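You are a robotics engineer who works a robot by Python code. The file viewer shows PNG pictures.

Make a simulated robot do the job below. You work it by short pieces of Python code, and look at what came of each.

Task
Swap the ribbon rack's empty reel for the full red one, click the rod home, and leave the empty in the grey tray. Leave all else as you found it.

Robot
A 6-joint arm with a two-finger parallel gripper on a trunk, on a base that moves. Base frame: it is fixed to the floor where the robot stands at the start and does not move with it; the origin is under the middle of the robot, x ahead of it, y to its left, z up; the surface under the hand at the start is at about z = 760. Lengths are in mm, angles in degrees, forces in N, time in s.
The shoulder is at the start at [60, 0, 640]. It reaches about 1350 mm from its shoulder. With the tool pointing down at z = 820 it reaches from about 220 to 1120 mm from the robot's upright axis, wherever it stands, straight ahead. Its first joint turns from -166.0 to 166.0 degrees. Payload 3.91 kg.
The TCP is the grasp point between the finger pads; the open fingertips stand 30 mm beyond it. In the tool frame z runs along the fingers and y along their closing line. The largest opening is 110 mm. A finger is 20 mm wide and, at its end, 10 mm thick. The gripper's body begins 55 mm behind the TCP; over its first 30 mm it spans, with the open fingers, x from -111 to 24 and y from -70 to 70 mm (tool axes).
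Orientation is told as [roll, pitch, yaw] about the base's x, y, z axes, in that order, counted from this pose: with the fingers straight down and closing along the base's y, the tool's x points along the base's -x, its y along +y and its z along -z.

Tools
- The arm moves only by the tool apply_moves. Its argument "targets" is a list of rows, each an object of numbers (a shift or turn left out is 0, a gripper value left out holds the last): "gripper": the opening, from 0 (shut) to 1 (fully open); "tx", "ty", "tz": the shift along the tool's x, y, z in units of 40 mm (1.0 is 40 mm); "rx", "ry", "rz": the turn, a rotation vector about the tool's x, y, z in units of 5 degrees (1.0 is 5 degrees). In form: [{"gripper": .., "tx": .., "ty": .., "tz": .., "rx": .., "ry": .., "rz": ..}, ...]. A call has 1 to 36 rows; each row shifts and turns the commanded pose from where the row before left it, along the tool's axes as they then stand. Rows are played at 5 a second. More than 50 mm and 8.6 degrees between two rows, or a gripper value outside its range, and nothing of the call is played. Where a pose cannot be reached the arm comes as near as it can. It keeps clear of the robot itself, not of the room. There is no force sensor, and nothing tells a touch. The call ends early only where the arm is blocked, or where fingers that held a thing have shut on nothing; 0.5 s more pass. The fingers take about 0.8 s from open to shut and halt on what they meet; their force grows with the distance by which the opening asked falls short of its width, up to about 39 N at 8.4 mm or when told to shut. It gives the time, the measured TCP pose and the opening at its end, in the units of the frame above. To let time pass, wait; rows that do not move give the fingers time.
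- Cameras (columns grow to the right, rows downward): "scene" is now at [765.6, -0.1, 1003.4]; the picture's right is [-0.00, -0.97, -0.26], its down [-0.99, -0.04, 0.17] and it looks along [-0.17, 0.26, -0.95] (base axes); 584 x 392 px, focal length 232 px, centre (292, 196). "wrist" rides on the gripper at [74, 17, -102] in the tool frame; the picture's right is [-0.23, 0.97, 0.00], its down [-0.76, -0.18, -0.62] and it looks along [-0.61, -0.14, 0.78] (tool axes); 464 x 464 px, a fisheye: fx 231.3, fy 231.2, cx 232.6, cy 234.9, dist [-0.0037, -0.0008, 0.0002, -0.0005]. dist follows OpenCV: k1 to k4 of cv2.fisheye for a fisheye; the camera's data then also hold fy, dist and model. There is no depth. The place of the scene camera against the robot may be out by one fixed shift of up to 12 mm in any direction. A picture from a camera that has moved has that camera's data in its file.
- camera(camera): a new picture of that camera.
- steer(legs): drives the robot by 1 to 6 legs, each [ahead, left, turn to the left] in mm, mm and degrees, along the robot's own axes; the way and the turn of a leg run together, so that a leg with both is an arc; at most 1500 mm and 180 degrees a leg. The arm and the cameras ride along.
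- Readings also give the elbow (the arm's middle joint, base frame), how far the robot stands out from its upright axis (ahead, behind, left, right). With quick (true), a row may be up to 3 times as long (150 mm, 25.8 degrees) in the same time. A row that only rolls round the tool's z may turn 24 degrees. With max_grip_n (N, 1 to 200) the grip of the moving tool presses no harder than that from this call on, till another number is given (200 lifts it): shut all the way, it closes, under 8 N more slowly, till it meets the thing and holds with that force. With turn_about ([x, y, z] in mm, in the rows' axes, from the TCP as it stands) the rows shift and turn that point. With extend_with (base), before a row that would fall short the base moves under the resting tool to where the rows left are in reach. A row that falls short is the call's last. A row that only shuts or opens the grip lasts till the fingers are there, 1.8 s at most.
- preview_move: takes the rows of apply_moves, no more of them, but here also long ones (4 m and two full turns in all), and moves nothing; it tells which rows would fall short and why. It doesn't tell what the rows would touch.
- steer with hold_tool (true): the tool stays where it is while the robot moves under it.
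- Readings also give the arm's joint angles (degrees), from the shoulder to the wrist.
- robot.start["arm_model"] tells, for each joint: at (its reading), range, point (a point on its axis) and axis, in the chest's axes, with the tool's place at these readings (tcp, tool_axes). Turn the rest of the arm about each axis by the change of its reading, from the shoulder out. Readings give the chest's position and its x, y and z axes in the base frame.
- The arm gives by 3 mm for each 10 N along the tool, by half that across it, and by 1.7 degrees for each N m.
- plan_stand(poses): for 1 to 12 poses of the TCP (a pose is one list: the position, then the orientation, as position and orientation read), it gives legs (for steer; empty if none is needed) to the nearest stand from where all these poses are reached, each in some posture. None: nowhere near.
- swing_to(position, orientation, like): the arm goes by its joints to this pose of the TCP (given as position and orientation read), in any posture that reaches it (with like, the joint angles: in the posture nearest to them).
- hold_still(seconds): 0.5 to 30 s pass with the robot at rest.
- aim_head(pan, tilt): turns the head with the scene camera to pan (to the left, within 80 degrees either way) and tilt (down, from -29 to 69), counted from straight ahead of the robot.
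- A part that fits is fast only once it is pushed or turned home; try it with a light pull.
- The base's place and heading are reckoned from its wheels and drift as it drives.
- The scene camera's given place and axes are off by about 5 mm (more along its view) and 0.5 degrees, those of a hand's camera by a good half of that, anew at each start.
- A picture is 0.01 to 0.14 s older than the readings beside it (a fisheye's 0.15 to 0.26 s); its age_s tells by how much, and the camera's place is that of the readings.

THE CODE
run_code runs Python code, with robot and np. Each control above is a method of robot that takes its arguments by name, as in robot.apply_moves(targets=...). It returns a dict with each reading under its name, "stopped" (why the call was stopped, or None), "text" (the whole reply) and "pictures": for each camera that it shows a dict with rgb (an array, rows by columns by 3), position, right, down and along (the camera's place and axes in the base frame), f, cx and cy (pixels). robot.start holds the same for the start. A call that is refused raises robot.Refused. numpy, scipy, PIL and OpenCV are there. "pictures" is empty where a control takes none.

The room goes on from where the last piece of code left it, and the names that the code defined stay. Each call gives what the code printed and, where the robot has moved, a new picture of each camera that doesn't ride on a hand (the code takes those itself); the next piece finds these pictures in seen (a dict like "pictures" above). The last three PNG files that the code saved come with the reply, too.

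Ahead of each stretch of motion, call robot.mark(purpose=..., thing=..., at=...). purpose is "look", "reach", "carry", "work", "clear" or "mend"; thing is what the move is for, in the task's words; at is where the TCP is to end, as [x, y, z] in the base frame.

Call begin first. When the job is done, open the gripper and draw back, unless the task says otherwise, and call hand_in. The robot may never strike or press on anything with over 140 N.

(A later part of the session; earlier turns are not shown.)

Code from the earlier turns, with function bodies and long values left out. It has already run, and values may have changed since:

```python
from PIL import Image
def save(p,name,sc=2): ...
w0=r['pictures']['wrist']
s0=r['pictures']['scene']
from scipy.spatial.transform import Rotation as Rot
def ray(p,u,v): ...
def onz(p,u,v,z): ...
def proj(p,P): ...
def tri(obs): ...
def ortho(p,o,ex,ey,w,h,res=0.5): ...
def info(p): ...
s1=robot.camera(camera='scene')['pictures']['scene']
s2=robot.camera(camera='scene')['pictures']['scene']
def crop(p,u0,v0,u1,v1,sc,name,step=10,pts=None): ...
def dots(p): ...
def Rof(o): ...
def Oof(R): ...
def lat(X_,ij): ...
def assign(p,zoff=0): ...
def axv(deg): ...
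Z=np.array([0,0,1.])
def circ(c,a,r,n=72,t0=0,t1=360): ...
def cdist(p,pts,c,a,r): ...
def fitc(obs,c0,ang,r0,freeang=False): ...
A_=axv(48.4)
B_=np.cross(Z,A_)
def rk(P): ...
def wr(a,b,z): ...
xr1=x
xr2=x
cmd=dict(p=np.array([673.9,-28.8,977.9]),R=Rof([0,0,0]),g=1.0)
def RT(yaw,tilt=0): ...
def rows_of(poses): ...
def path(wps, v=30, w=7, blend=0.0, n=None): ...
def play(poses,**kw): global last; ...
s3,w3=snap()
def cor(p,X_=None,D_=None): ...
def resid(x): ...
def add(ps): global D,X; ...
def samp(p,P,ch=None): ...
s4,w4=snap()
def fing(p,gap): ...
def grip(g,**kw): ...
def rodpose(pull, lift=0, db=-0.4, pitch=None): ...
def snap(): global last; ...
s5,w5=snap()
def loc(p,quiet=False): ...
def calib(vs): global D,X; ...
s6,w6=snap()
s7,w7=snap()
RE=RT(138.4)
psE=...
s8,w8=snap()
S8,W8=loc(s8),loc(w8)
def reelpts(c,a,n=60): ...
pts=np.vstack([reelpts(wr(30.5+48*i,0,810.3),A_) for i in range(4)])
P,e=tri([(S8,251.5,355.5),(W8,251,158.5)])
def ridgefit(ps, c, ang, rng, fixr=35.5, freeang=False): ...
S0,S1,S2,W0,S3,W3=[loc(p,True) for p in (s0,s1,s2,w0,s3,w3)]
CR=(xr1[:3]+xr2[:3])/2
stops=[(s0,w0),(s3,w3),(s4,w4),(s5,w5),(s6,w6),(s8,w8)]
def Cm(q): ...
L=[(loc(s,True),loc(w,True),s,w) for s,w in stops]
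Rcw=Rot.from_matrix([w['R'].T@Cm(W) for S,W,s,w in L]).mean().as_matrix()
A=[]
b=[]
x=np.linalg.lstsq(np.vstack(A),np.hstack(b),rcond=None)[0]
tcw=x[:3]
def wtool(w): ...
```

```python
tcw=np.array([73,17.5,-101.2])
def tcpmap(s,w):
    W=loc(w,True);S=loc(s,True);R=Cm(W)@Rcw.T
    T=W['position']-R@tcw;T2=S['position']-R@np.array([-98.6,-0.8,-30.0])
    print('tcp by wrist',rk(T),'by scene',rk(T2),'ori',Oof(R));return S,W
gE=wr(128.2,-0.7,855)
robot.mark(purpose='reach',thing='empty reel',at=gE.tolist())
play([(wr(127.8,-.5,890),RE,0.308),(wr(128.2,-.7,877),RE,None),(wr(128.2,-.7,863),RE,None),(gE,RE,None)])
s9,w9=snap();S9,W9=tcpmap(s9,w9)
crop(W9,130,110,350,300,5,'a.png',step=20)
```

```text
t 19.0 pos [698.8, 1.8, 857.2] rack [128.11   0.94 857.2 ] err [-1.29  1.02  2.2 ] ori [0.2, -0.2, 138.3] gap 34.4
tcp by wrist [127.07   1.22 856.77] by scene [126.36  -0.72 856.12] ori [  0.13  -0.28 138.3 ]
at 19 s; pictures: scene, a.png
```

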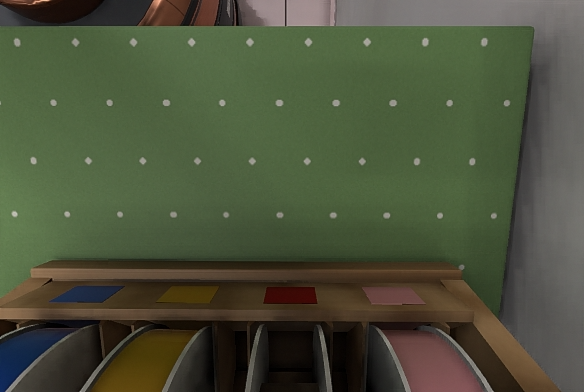

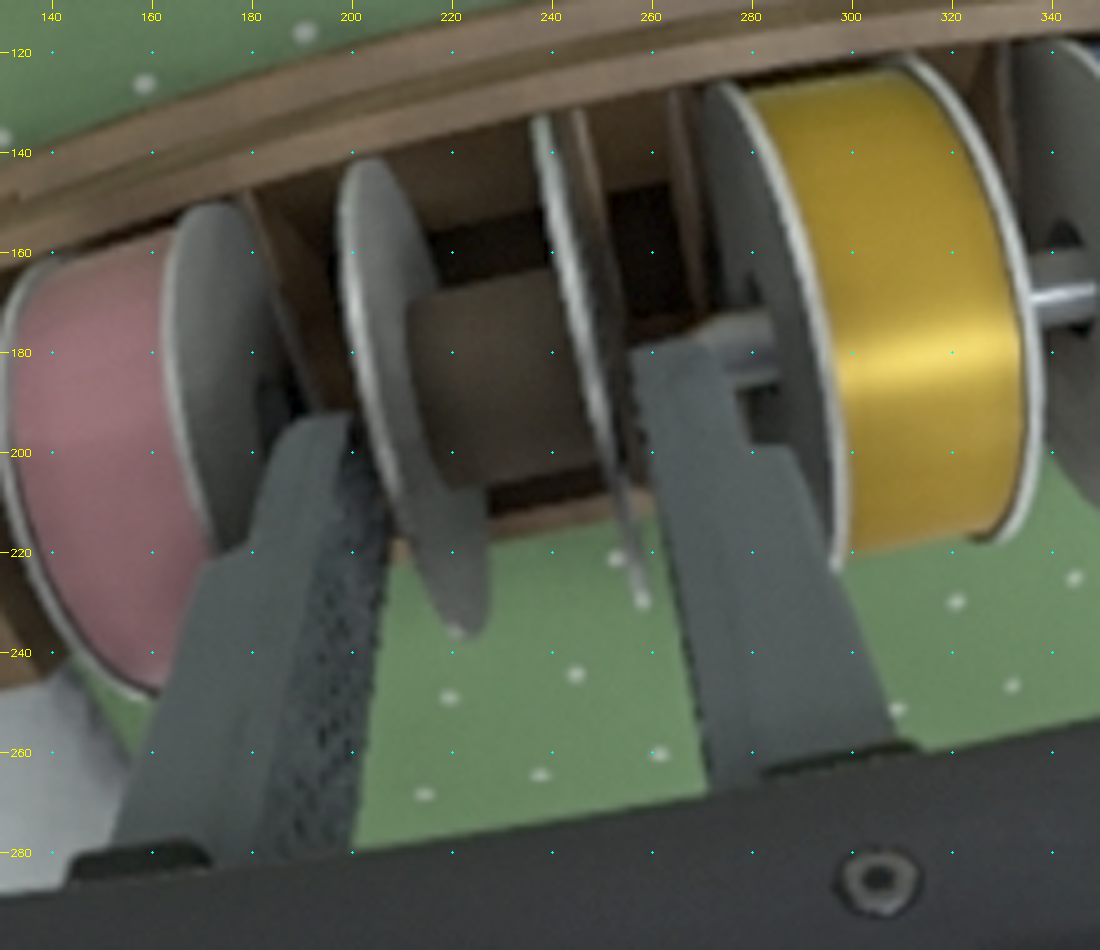

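```python
grip(0.0,max_grip_n=22)
RTr=RT(128)
overT=wr(-205,-27,895)
psT=path([(wr(128.2,-.7,905),RE,None),(wr(126,-2,962),RE,None),(wr(-60,-27,958),RT(133),None),(wr(-200,-27,935),RTr,None),(overT,RTr,None)],v=32,blend=.7)
pv=robot.preview_move(targets=rows_of(psT))['text'];print(pv)
for q in psT: print(rk(q[0]))
if 22<last['finger_gap']<29 and pv.startswith('every'):
    robot.mark(purpose='carry',thing='empty reel',at=wr(-205,-27,844).tolist())
    print(play(psT)['text'])
    s10,w10=snap();S10,W10=tcpmap(s10,w10)
    save(w10,'a.png')
```

```text
t 19.8 pos [698.9, 1.8, 857.1] rack [128.17   0.87 857.1 ] err [-1.19  1.02  2.1 ] ori [-0.4, 0.1, 138.2] gap 25.5
every row is in reach
[128.2   -0.7  870.19]
[128.11  -0.76 896.01]
[127.37  -1.19 926.37]
[122.6   -2.3  952.86]
[101.14  -5.34 961.47]
[ 71.03  -9.39 960.82]
[ 40.93 -13.43 960.17]
[ 10.83 -17.48 959.52]
[-19.27 -21.53 958.88]
[-49.37 -25.31 957.95]
[-79.4  -26.97 954.78]
[-109.37  -27.    949.89]
[-139.35  -27.    944.96]
[-169.33  -27.    940.04]
[-194.31  -27.    930.31]
[-203.12  -27.    910.07]
[-205.  -27.  895.]
t 23.7 pos [497.0, -266.3, 897.7] rack [-206.36  -26.15  897.7 ] err [-1.54 -0.45  2.7 ] ori [0.0, 0.0, 128.1] gap 25.5
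t: 23.7
position: [497.0, -266.3, 897.7]
orientation: [0.0, 0.0, 128.1]
finger_gap: 25.5
joint angles: [31.3, -6.8, 0.0, 115.4, 0.0, 71.3, -159.5]
elbow: [37.7, 10.6, 1234.6]
joints allow a turn about the tool's z of: [330.0, -10.0]
robot x, y, heading: [0.4, 1.8, -0.0]
stands out: [563.0, 305.0, 305.0, 359.0]
chest position: [61.2, -0.4, 639.9]
chest axes: [[1.0, 0.0, -0.0022], [0.0, 1.0, 0.0007], [0.0022, -0.0007, 1.0]]
head pan, tilt: [0.0, 8.0]
tcp by wrist [-207.08  -23.9   895.83] by scene [-207.54  -26.36  896.55] ori [  0.04   0.14 128.22]
at 24 s; pictures: scene, a.png
```

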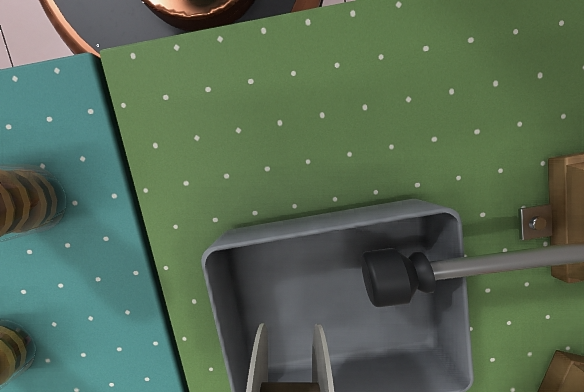

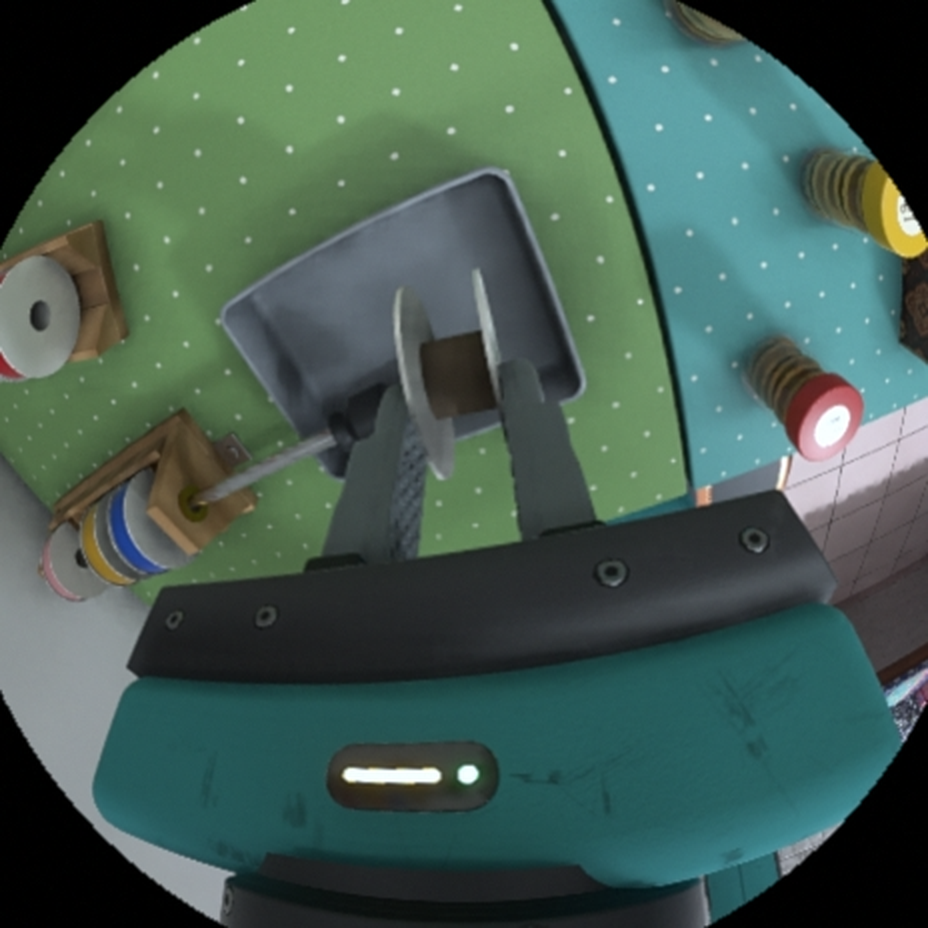

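```python
robot.mark(purpose='carry',thing='empty reel',at=wr(-204,-27.5,841.3).tolist())
play([(wr(-204,-27.5,z),RTr,None) for z in (884,868,854,845,841.3)])
robot.mark(purpose='clear',thing='empty reel',at=wr(-204,-27.5,900).tolist())
grip(0.38)
s11,w11=snap();S11,W11=tcpmap(s11,w11)
crop(W11,90,60,370,300,4,'a.png',step=20)
RR=RT(114.2)
CR2=CR-0.89*np.cross(Z,axv(24.2))
preR=np.array([CR2[0],CR2[1],896])+A_*1.3-B_*1.0
psR=path([(wr(-204,-27.5,905),RTr,None),(preR+Z*22-A_*10+B_*6,RR,None),(preR,RR,None)],v=34,blend=.7)
for q in psR: print(rk(q[0]))
print(robot.preview_move(targets=rows_of(psR))['text'])
```

```text
t 25.1 pos [498.2, -263.8, 842.7] rack [-203.69  -25.39  842.7 ] err [-1.37  1.63  1.4 ] ori [0.0, 0.0, 128.2] gap 25.5
t 25.6 pos [499.0, -264.4, 843.1] rack [-203.61  -26.39  843.1 ] err [-0.57  1.03  1.8 ] ori [0.0, -0.1, 128.2] gap 41.5
tcp by wrist [-205.33  -25.26  841.73] by scene [-205.9   -27.69  842.74] ori [  0.04   0.04 128.21]
[-204.    -27.5   856.57]
[-203.9   -27.56  882.41]
[-194.52  -33.41  902.49]
[-171.29  -47.9   907.11]
[-145.42  -64.04  908.77]
[-119.54  -80.17  910.44]
[-93.67 -96.31 912.11]
[ -67.79 -112.45  913.77]
[ -41.92 -128.58  915.44]
[ -16.46 -144.45  916.24]
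[   1.32 -155.45  908.79]
[   7.79 -159.35  896.  ]
every row is in reach
at 26 s; pictures: scene, a.png
```

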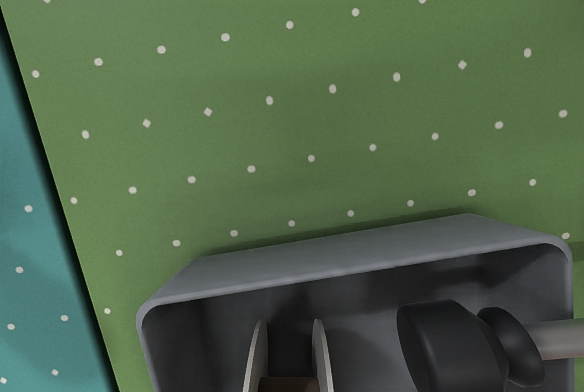

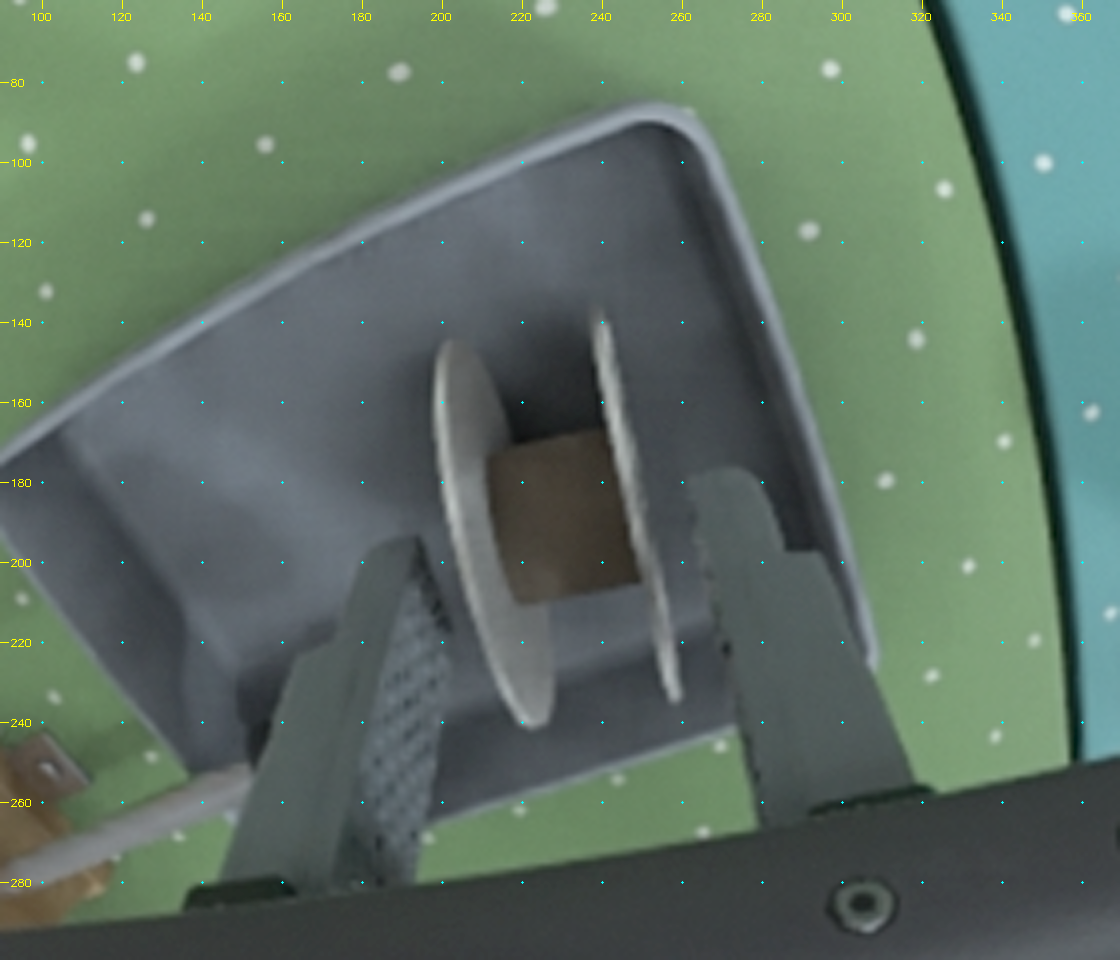

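```python
robot.mark(purpose='reach',thing='full red reel',at=[preR[0],preR[1],855])
play(psR)
s12,w12=snap();S12,W12=tcpmap(s12,w12)
x,e=ridgefit([S1,S2,S12,W12],CR2,24.2,[(-50,70),(-50,70),(10,80),(-80,30)],freeang=True);print(rk(CR2),x)
crop(W12,90,60,370,300,4,'a.png',step=20,pts=reelpts(CR2,axv(24.2)))
```

```text
t 28.6 pos [737.1, -194.1, 897.4] rack [   7.04 -157.76  897.4 ] err [-1.68  0.49  1.4 ] ori [0.0, -0.1, 114.3] gap 41.5
tcp by wrist [   5.91 -156.53  897.82] by scene [   5.63 -159.15  897.45] ori [  0.14  -0.02 114.32]
[   6.49 -158.35  810.73] [ 0.17  0.34  0.02 -0.27 -0.04]
at 29 s; pictures: scene, a.png
```

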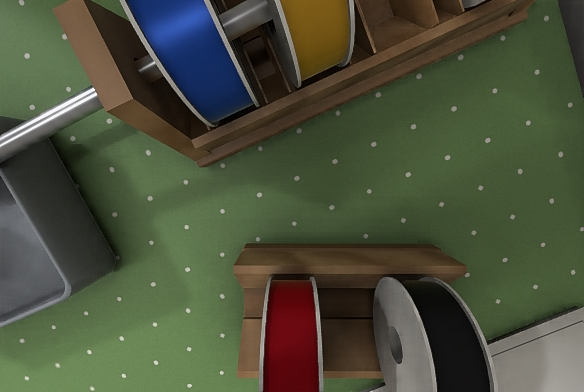

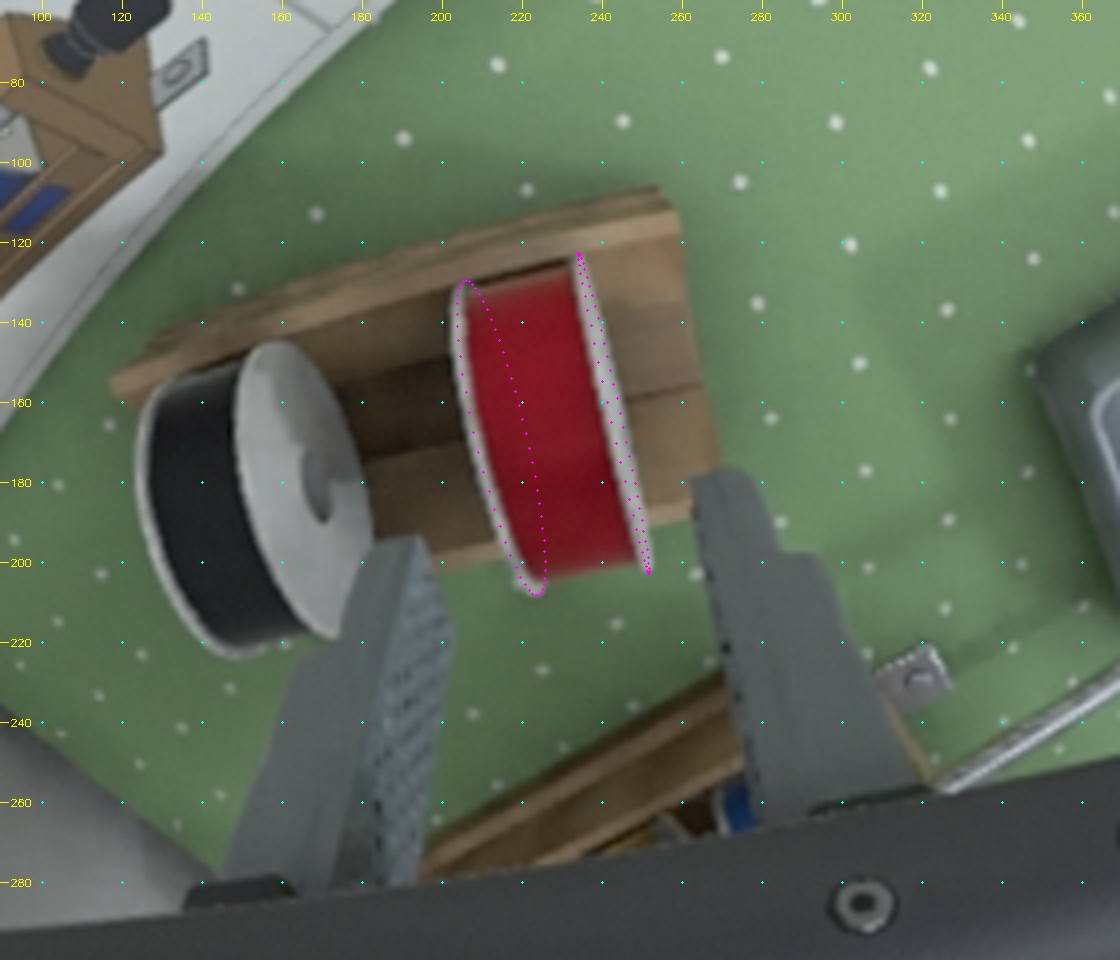

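```python
gR=np.array([preR[0],preR[1],855.3])+A_*.5-B_*.3;RR=RT(114)
robot.mark(purpose='reach',thing='full red reel',at=gR.tolist())
play([(gR+Z*h,RR,None) for h in (33,20,7,0)])
grip(0.0,max_grip_n=32)
overS=wr(128.2,-.7,934)
psS=path([(gR+Z*45,RR,None),(gR+Z*95+A_*6+B_*8,RT(116),None),(overS+Z*20-A_*3-B_*4,RE,None),(overS,RE,None)],v=30,blend=.7)
for q in psS: print(rk(q[0]))
if 22<last['finger_gap']<29:
    robot.mark(purpose='carry',thing='full red reel',at=gE.tolist())
    play(psS)
    s13,w13=snap();S13,W13=tcpmap(s13,w13)
    c=wr(126.6,0,last['position'][2]-46.5)
    x,e=ridgefit([S13,W13],c,48.4,[(60,110),(-80,-25)],freeang=True);print(rk(c),x)
    crop(W13,90,60,370,300,4,'a.png',step=20,pts=reelpts(wr(126.6,-.5,810.3),A_));crop(S13,150,200,440,392,4,'b.png',step=20,pts=reelpts(c,A_))
```

```text
t 30.0 pos [737.3, -194.9, 856.4] rack [   6.58 -158.44  856.4 ] err [-2.04 -0.48  1.1 ] ori [-0.1, -0.1, 114.4] gap 41.5
t 30.7 pos [737.6, -194.8, 856.9] rack [   6.85 -158.6   856.9 ] err [-1.74 -0.38  1.6 ] ori [0.0, -0.2, 114.0] gap 25.2
[   8.29 -159.65  869.35]
[   8.62 -159.21  893.19]
[  10.77 -156.34  920.94]
[  16.45 -148.8   943.8 ]
[  30.12 -130.68  950.83]
[  47.05 -108.25  951.39]
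[ 63.97 -85.82 951.96]
[ 80.9  -63.39 952.52]
[ 97.83 -40.96 953.09]
[114.61 -18.73 953.32]
[125.57  -4.2  946.37]
[128.2  -0.7 934. ]
STOPPED t: 32.0
position: [734.1, -172.8, 947.7]
orientation: [0.0, -0.1, 117.0]
finger_gap: 2.6
joint angles: [14.5, 9.8, 0.0, 91.4, 0.1, 78.7, -131.5]
elbow: [203.4, -38.6, 1218.7]
joints allow a turn about the tool's z of: [300.0, -40.0]
robot x, y, heading: [0.4, 1.8, -0.0]
stands out: [795.0, 305.0, 305.0, 305.0]
chest position: [62.1, -1.2, 638.8]
chest axes: [[1.0, -0.0001, -0.0037], [0.0001, 1.0, 0.0006], [0.0037, -0.0006, 1.0]]
head pan, tilt: [0.0, 8.0]
stopped in row 5: the held thing left the tool; the commanded pose is now the measured one
t 32.0 pos [734.1, -172.8, 947.7] rack [  20.98 -141.38  947.7 ] err [  34.01 -173.58   13.7 ] ori [0.0, -0.1, 117.0] gap 2.6
tcp by wrist [  17.74 -142.05  944.4 ] by scene [  18.01 -142.47  947.07] ori [ -0.01   0.15 116.65]
[126.6   0.  901.2] [ 17.    37.65  74.25 -78.17 -19.4 ]
at 32 s; pictures: scene, a.png, b.png
```

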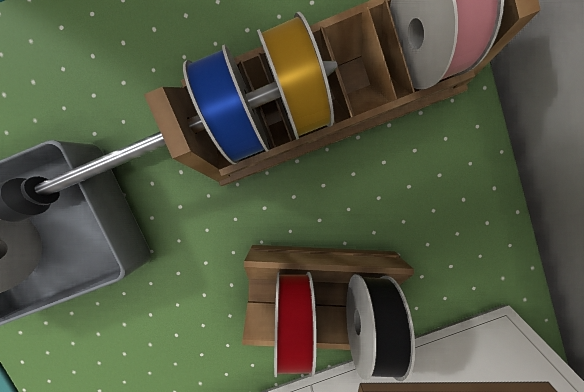

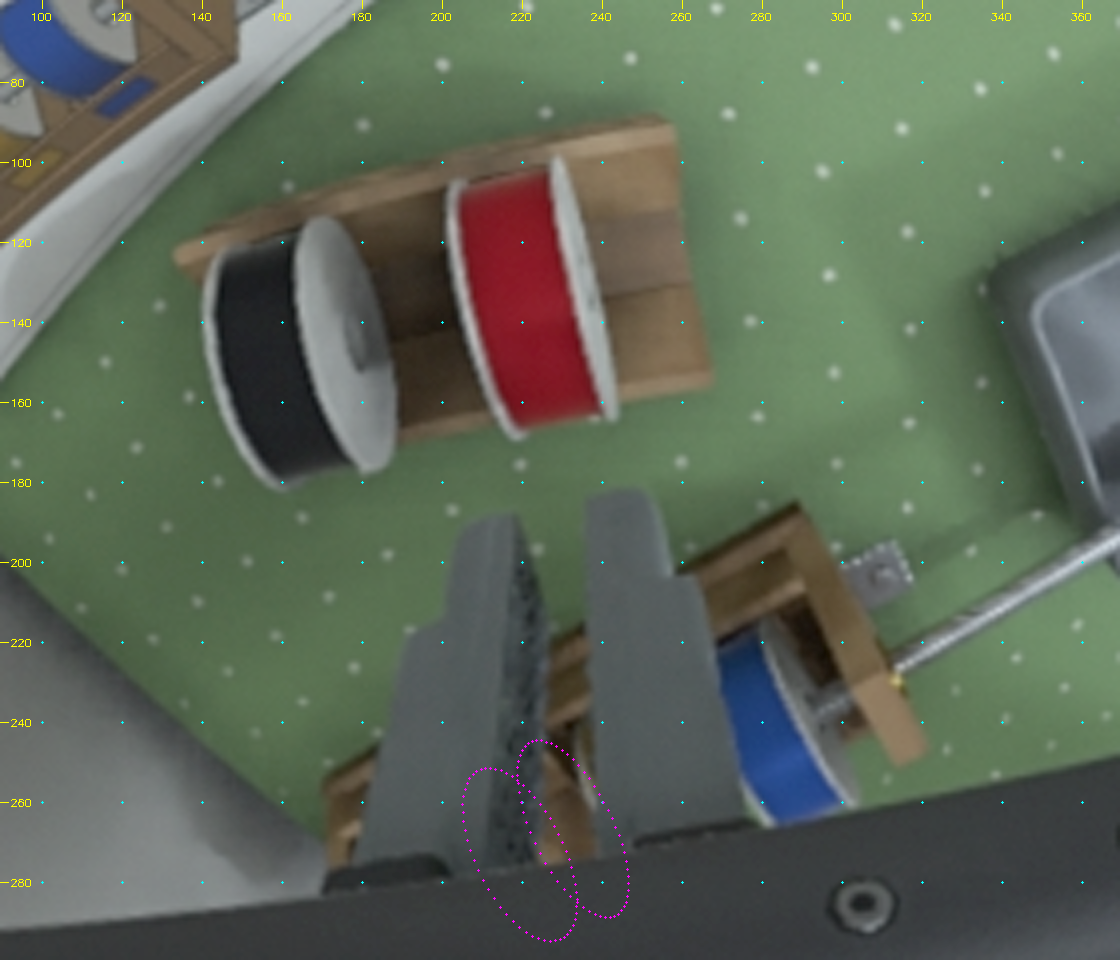

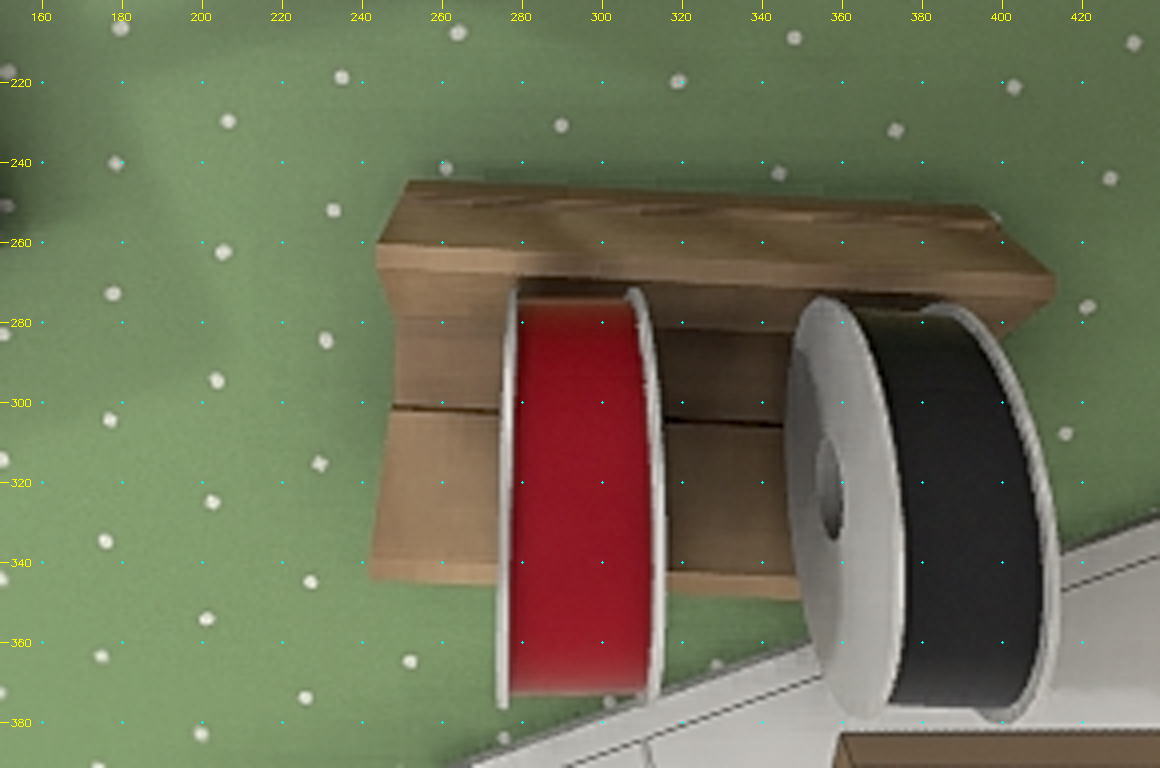

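```python
s13,w13=snap();print(last['text']);S13,W13=tcpmap(s13,w13)
cmd['p']=np.array(last['position']);cmd['R']=Rof(last['orientation'])
x,e=ridgefit([S13,W13],CR2,24.2,[(0,80),(-70,30)],freeang=True);print(rk(CR2),x)
a=axv(24.2);b=np.cross(Z,a)
ims=[ortho(p,[CR2[0]+a[0]*25,CR2[1]+a[1]*25,765],a,-b,200,160,0.3) for p in (S12,S13,W12,W13)]
Image.fromarray(np.vstack([np.hstack(ims[:2]),np.hstack(ims[2:])])).save('a.png')
crop(W3,60,170,160,290,9,'b.png');crop(W10,0,100,80,200,10,'c.png')
```

```text
t: 32.0
position: [734.1, -172.8, 947.7]
orientation: [0.0, -0.1, 117.0]
finger_gap: 2.6
joint angles: [14.5, 9.8, 0.0, 91.4, 0.1, 78.7, -131.5]
elbow: [203.4, -38.6, 1218.7]
joints allow a turn about the tool's z of: [300.0, -40.0]
robot x, y, heading: [0.4, 1.8, -0.0]
stands out: [795.0, 305.0, 305.0, 305.0]
chest position: [62.1, -1.2, 638.8]
chest axes: [[1.0, -0.0001, -0.0037], [0.0001, 1.0, 0.0006], [0.0037, -0.0006, 1.0]]
head pan, tilt: [0.0, 8.0]
stopped in row 5: the held thing left the tool; the commanded pose is now the measured one
tcp by wrist [  17.71 -142.05  944.4 ] by scene [  18.01 -142.47  947.06] ori [ -0.01   0.15 116.65]
[   6.49 -158.35  810.73] [  1.41 -13.2    3.24  -2.34   6.75]
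at 32 s; pictures: a.png, b.png, c.png
```

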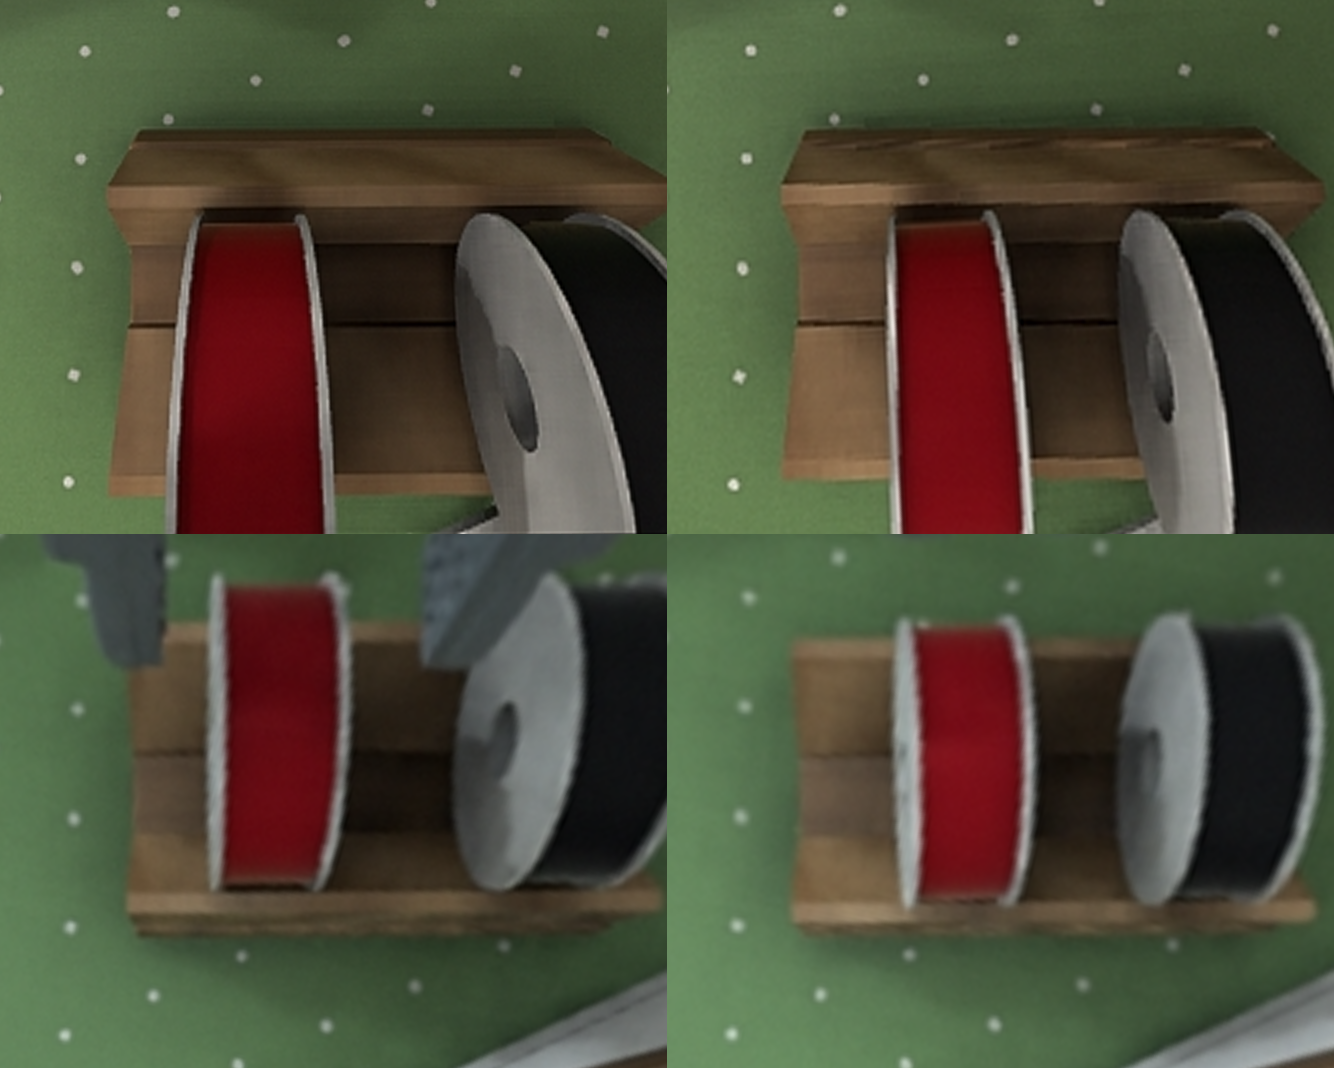

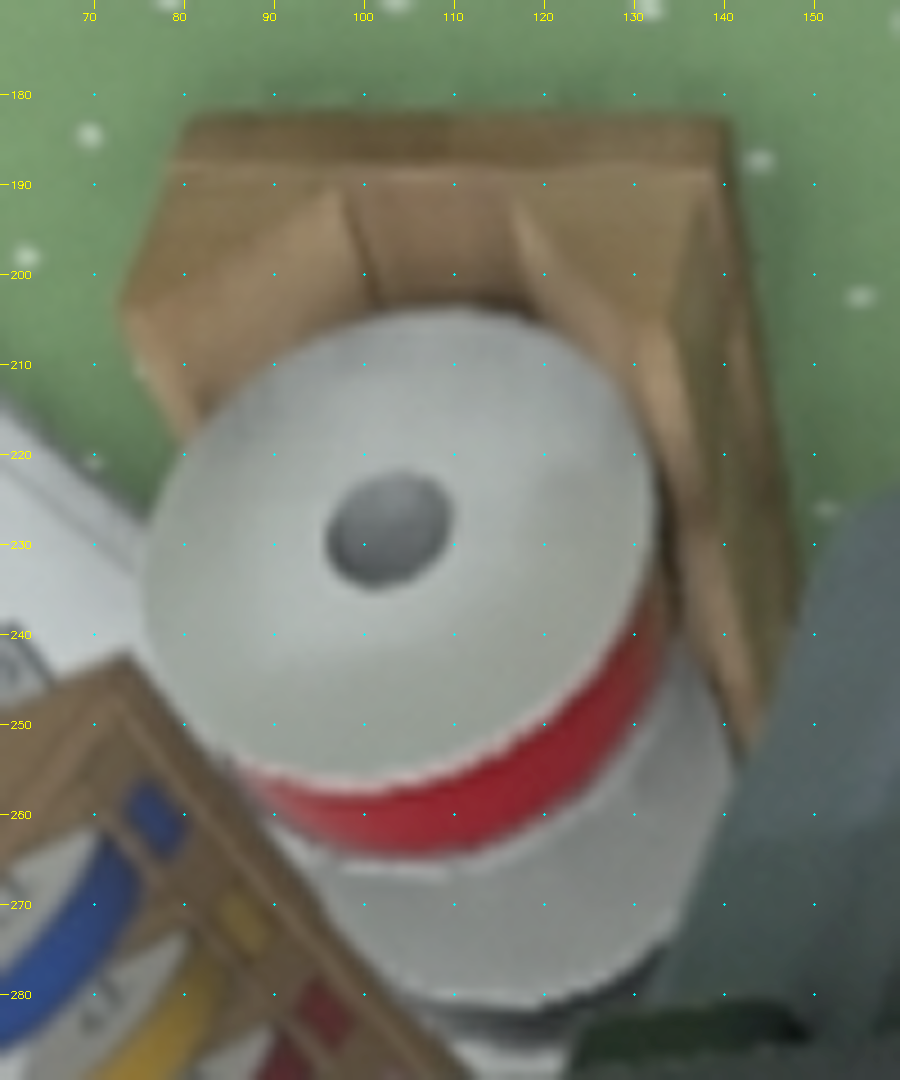

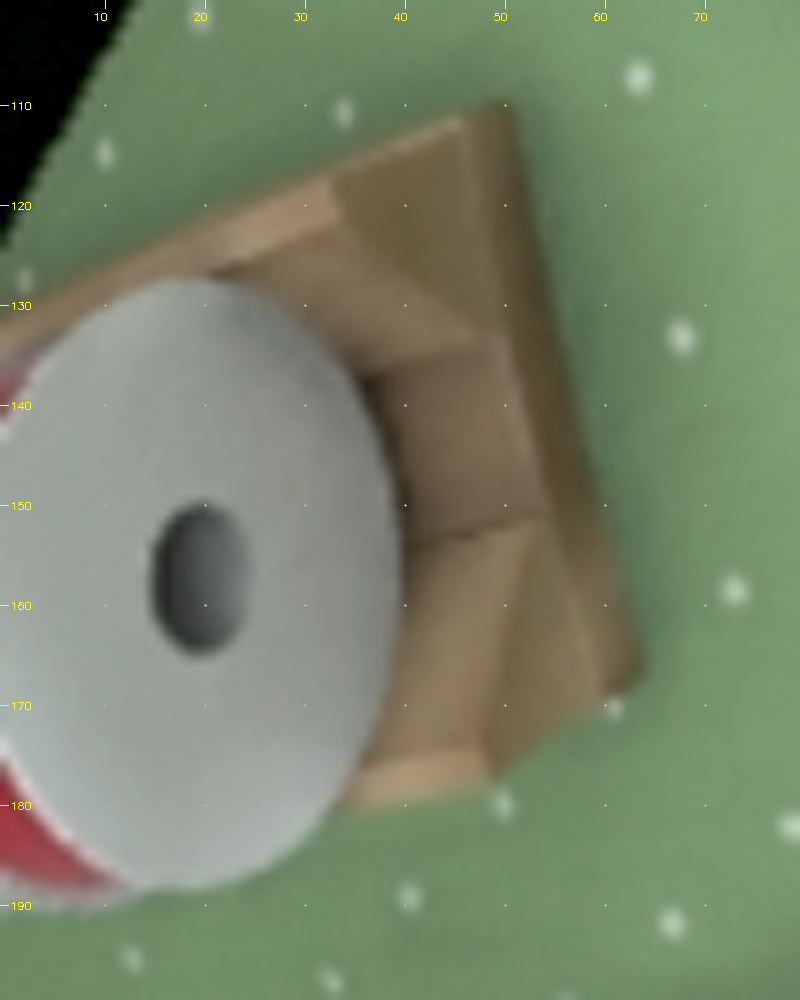

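```python
c0=CR2+a*6
x,e=ridgefit([S13,W13],c0,26,[(0,80),(-70,30)],freeang=True);print(x,e)
CR3=c0+x[0]*a+x[1]*b;angR=26+x[3];print(rk(CR3),angR)
crop(W13,160,80,280,190,8,'b.png',step=20,pts=reelpts(CR3,axv(angR)))
if np.abs(x[:4]).max()<3:
    RR=RT(90+angR);cmd['g']=0.03
    gR=np.array([CR3[0],CR3[1],853])+A_*1.6
    robot.mark(purpose='mend',thing='full red reel',at=gR.tolist())
    p0=cmd['p'].copy();up=gR+Z*36
    play([(p0+(up-p0)*np.array([f,f,h]),RT(117+(90+angR-117)*f),0.40) for f,h in ((.25,.12),(.65,.42),(.92,.78),(1,1))],max_grip_n=200)
    s14,w14=snap();S14,W14=tcpmap(s14,w14)
    x,e=ridgefit([S14,W14],CR3,angR,[(10,80),(-80,30)],freeang=True);print(x,e)
    crop(W14,130,90,330,270,5,'a.png',step=20,pts=reelpts(CR3,axv(angR)))
```

```text
[ 1.91 -0.58  3.15 -0.3  -0.08] -647.5437333205597
[  13.47 -162.12  810.73] 25.704437130268218
at 32 s; pictures: b.png
```

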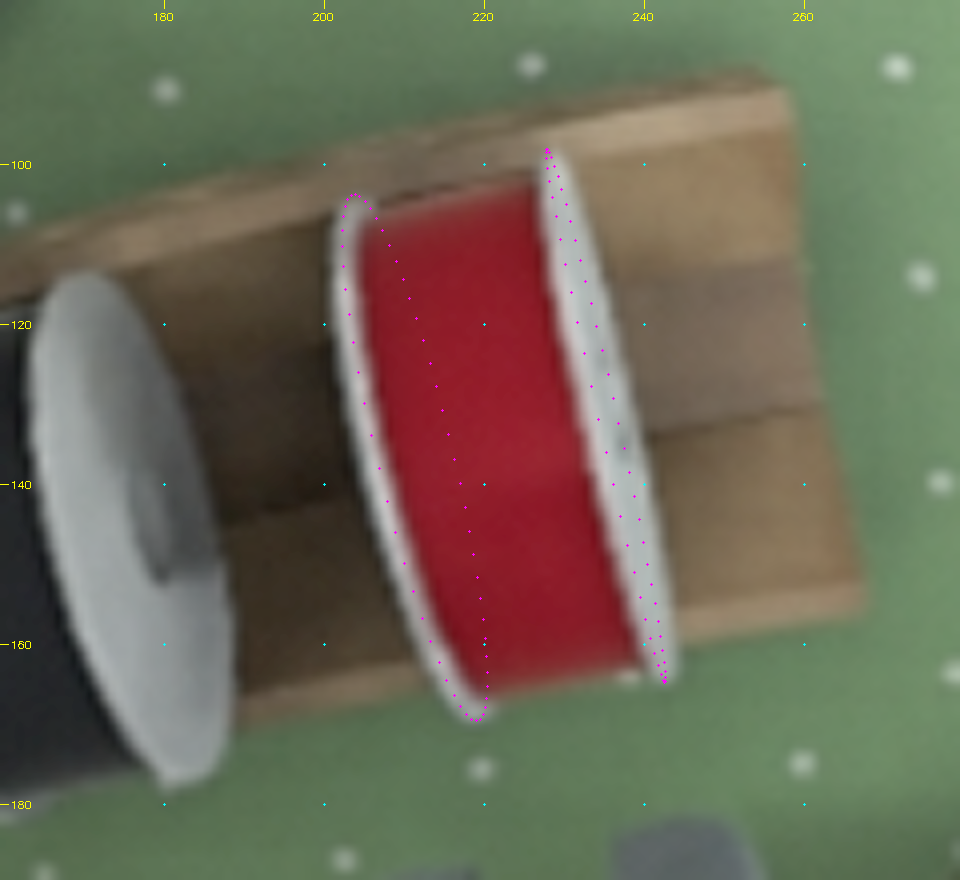

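```python
RR=RT(90+25);cmd['g']=0.03
gR=np.array([CR3[0],CR3[1],853])+A_*1.6
robot.mark(purpose='mend',thing='full red reel',at=gR.tolist())
p0=cmd['p'].copy();up=gR+Z*38
play([(p0+(up-p0)*np.array([f,f,h]),RT(117-2*f),0.40) for f,h in ((.25,.12),(.65,.42),(.92,.78),(1,1))],max_grip_n=200)
s14,w14=snap();S14,W14=tcpmap(s14,w14)
x,e=ridgefit([S14,W14],CR3,25,[(10,80),(-80,30)],freeang=True);print(x,e)
crop(W14,130,90,330,270,5,'a.png',step=20,pts=reelpts(CR3,axv(25)));crop(S14,220,220,520,392,4,'b.png',step=20,pts=reelpts(CR3,axv(25)))
```

```text
t 33.5 pos [746.2, -192.7, 889.8] rack [  14.13 -163.64  889.8 ] err [ 0.51 -1.71 -1.2 ] ori [0.3, 0.0, 115.0] gap 44.0
tcp by wrist [  13.23 -161.64  889.27] by scene [  12.52 -164.4   889.6 ] ori [  0.18   0.18 115.13]
[-0.05  0.49  0.16  1.02  0.17] -533.5979542831643
at 34 s; pictures: scene, a.png, b.png
```

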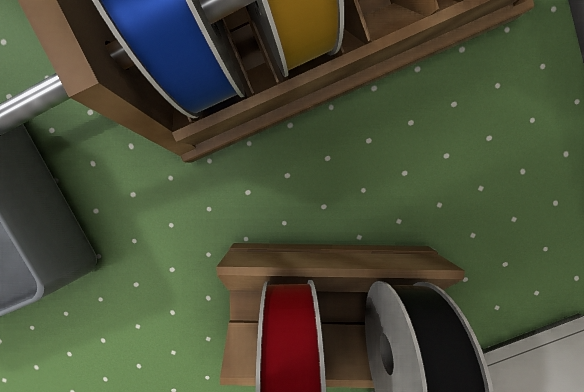

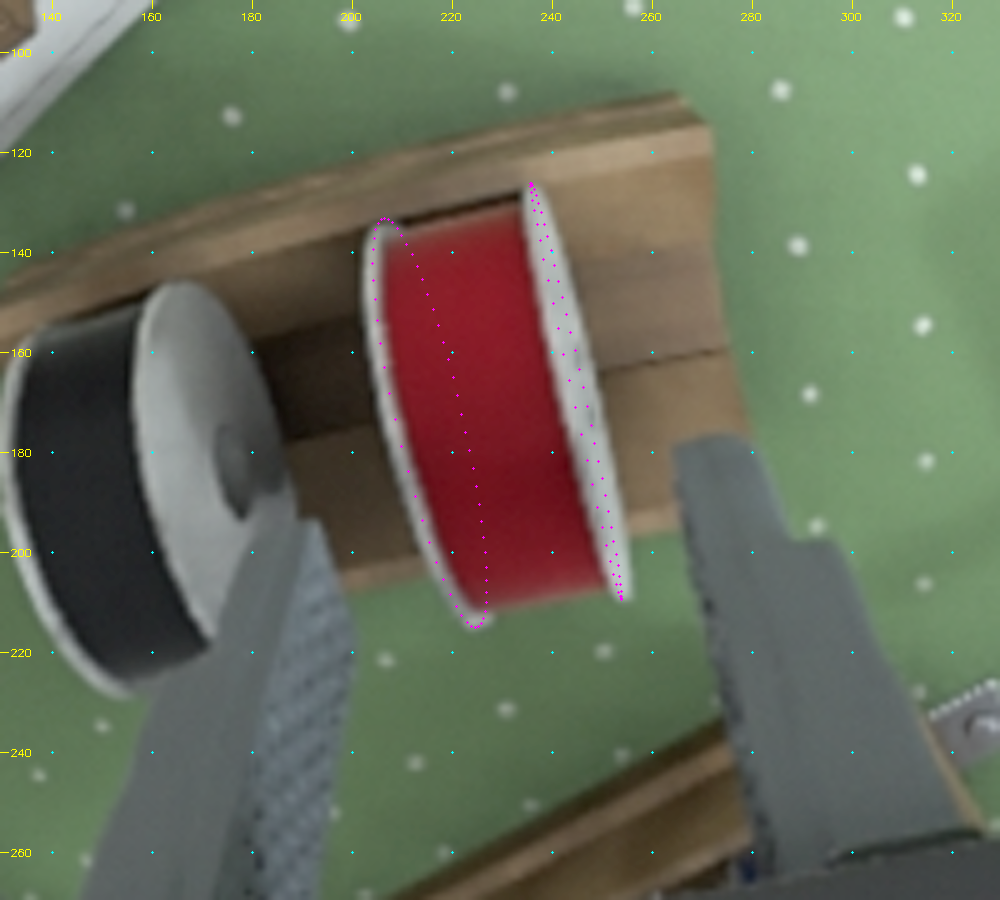

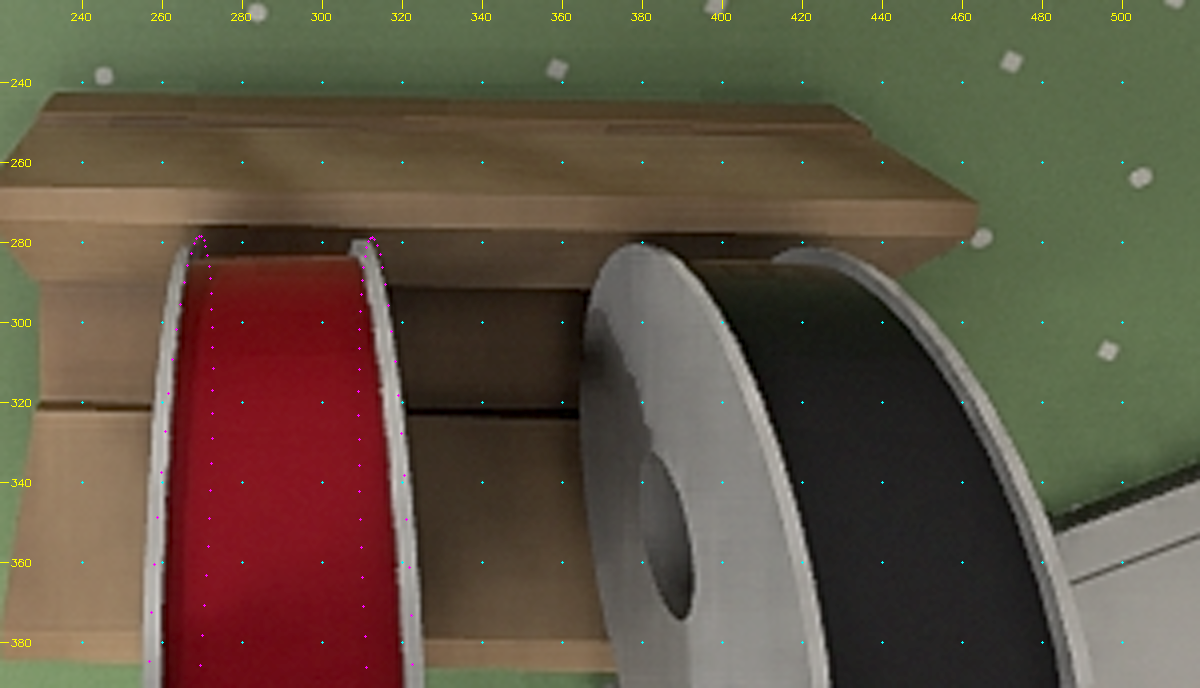

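```python
cmd['p']=cmd['p']+0.4*A_-2.7*B_-2.7*Z
gR=wr(15.2,-163.2,851.4);RR=RT(115.3)
robot.mark(purpose='mend',thing='full red reel',at=gR.tolist())
play([(gR+Z*31,RR,0.325),(gR+Z*19,RR,None),(gR+Z*7,RR,None),(gR,RR,None)])
grip(0.0)
s15,w15=snap();S15,W15=tcpmap(s15,w15)
crop(W15,150,120,310,280,6,'a.png',step=20)
robot.mark(purpose='carry',thing='full red reel',at=gE.tolist())
play([(gR+Z*h,RR,None) for h in (2,6,12,18)])
s16,w16=snap();S16,W16=tcpmap(s16,w16)
crop(W16,150,120,310,280,6,'b.png',step=20)
```

```text
t 34.9 pos [743.9, -190.3, 854.2] rack [  14.4  -160.33  854.2 ] err [-2.68  1.31  2.8 ] ori [0.3, -0.1, 115.0] gap 36.2
t 35.7 pos [744.2, -190.3, 853.9] rack [  14.6  -160.55  853.9 ] err [-2.38  1.31  2.5 ] ori [-0.1, -0.1, 115.4] gap 25.3
tcp by wrist [  12.82 -159.4   852.53] by scene [  12.7  -162.36  853.77] ori [ -0.25   0.04 115.58]
t 36.9 pos [745.0, -192.3, 872.0] rack [  13.63 -162.48  872.  ] err [-1.58 -0.69  2.6 ] ori [-0.1, -0.1, 115.4] gap 25.3
tcp by wrist [  13.08 -159.73  869.56] by scene [  12.48 -163.14  871.27] ori [ -0.13   0.01 115.49]
at 37 s; pictures: scene, a.png, b.png
```

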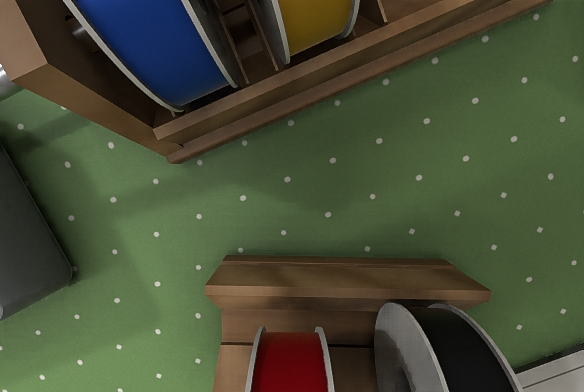

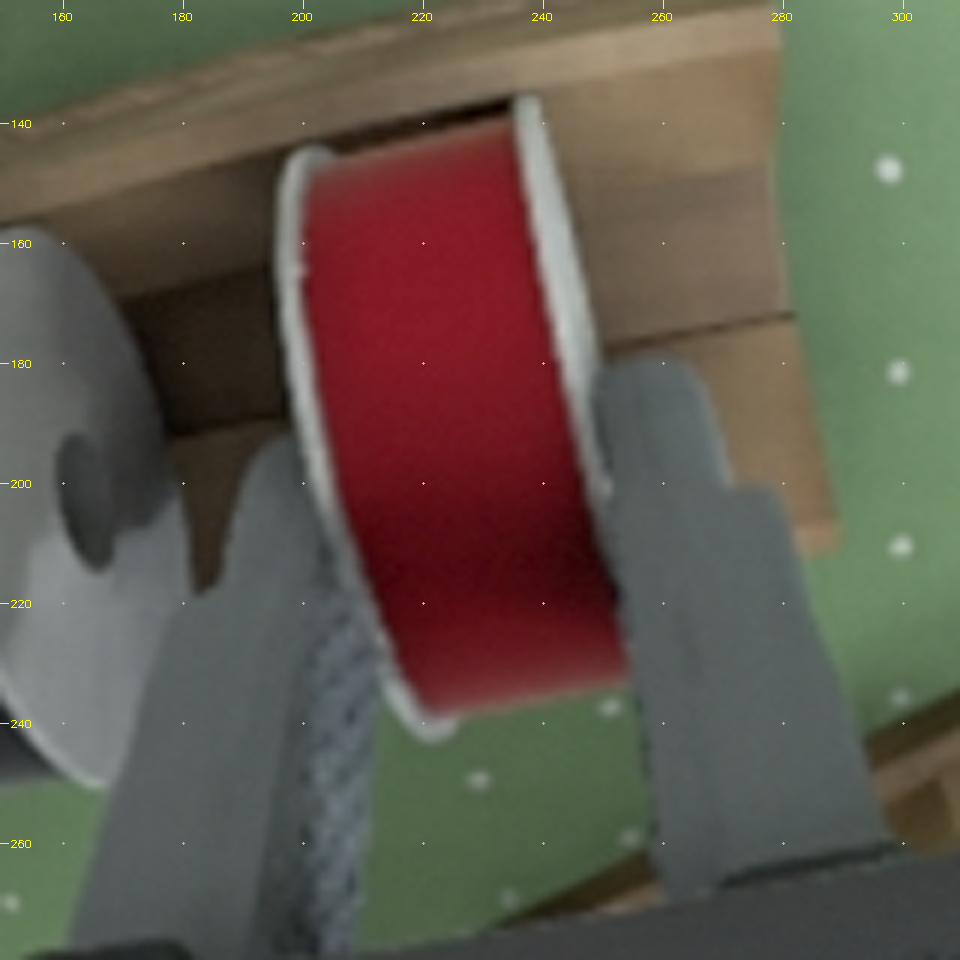

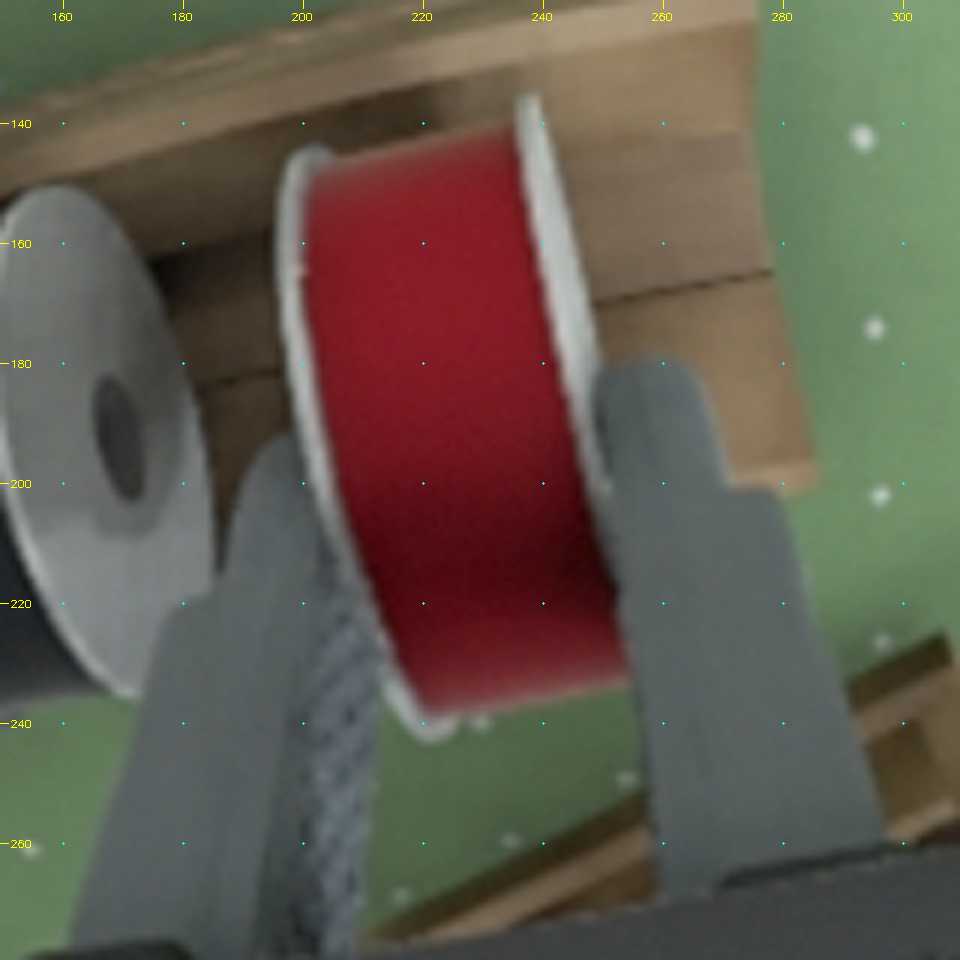

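```python
overS=wr(128.2,-.7,925)
psS=path([(gR+Z*55,RR,None),(gR+Z*90+A_*16+B_*20,RT(119),None),(overS+Z*17-A_*2-B_*3,RE,None),(overS,RE,None)],v=20,blend=.9)
robot.mark(purpose='carry',thing='full red reel',at=wr(128.2,-.7,851).tolist())
play(psS)
s17,w17=snap();S17,W17=tcpmap(s17,w17)
c=wr(126.6,0,last['position'][2]-43.3)
x,e=ridgefit([S17,W17],c,48.4,[(60,110),(-80,-25)],freeang=True);print(rk(c),x)
crop(W17,90,60,370,300,4,'a.png',step=20,pts=reelpts(c,A_));crop(S17,150,200,440,392,4,'b.png',step=20,pts=reelpts(c,A_))
```

```text
t 40.5 pos [697.9, 2.5, 926.9] rack [128.03   2.08 926.9 ] err [-2.19  1.72  1.9 ] ori [-0.2, 0.2, 138.2] gap 25.2
tcp by wrist [126.52   2.75 926.58] by scene [126.78   0.63 927.03] ori [ -0.26   0.14 138.37]
[126.6   0.  883.6] [ 0.5   0.66 -1.06 -0.73  0.08]
at 41 s; pictures: scene, a.png, b.png
```

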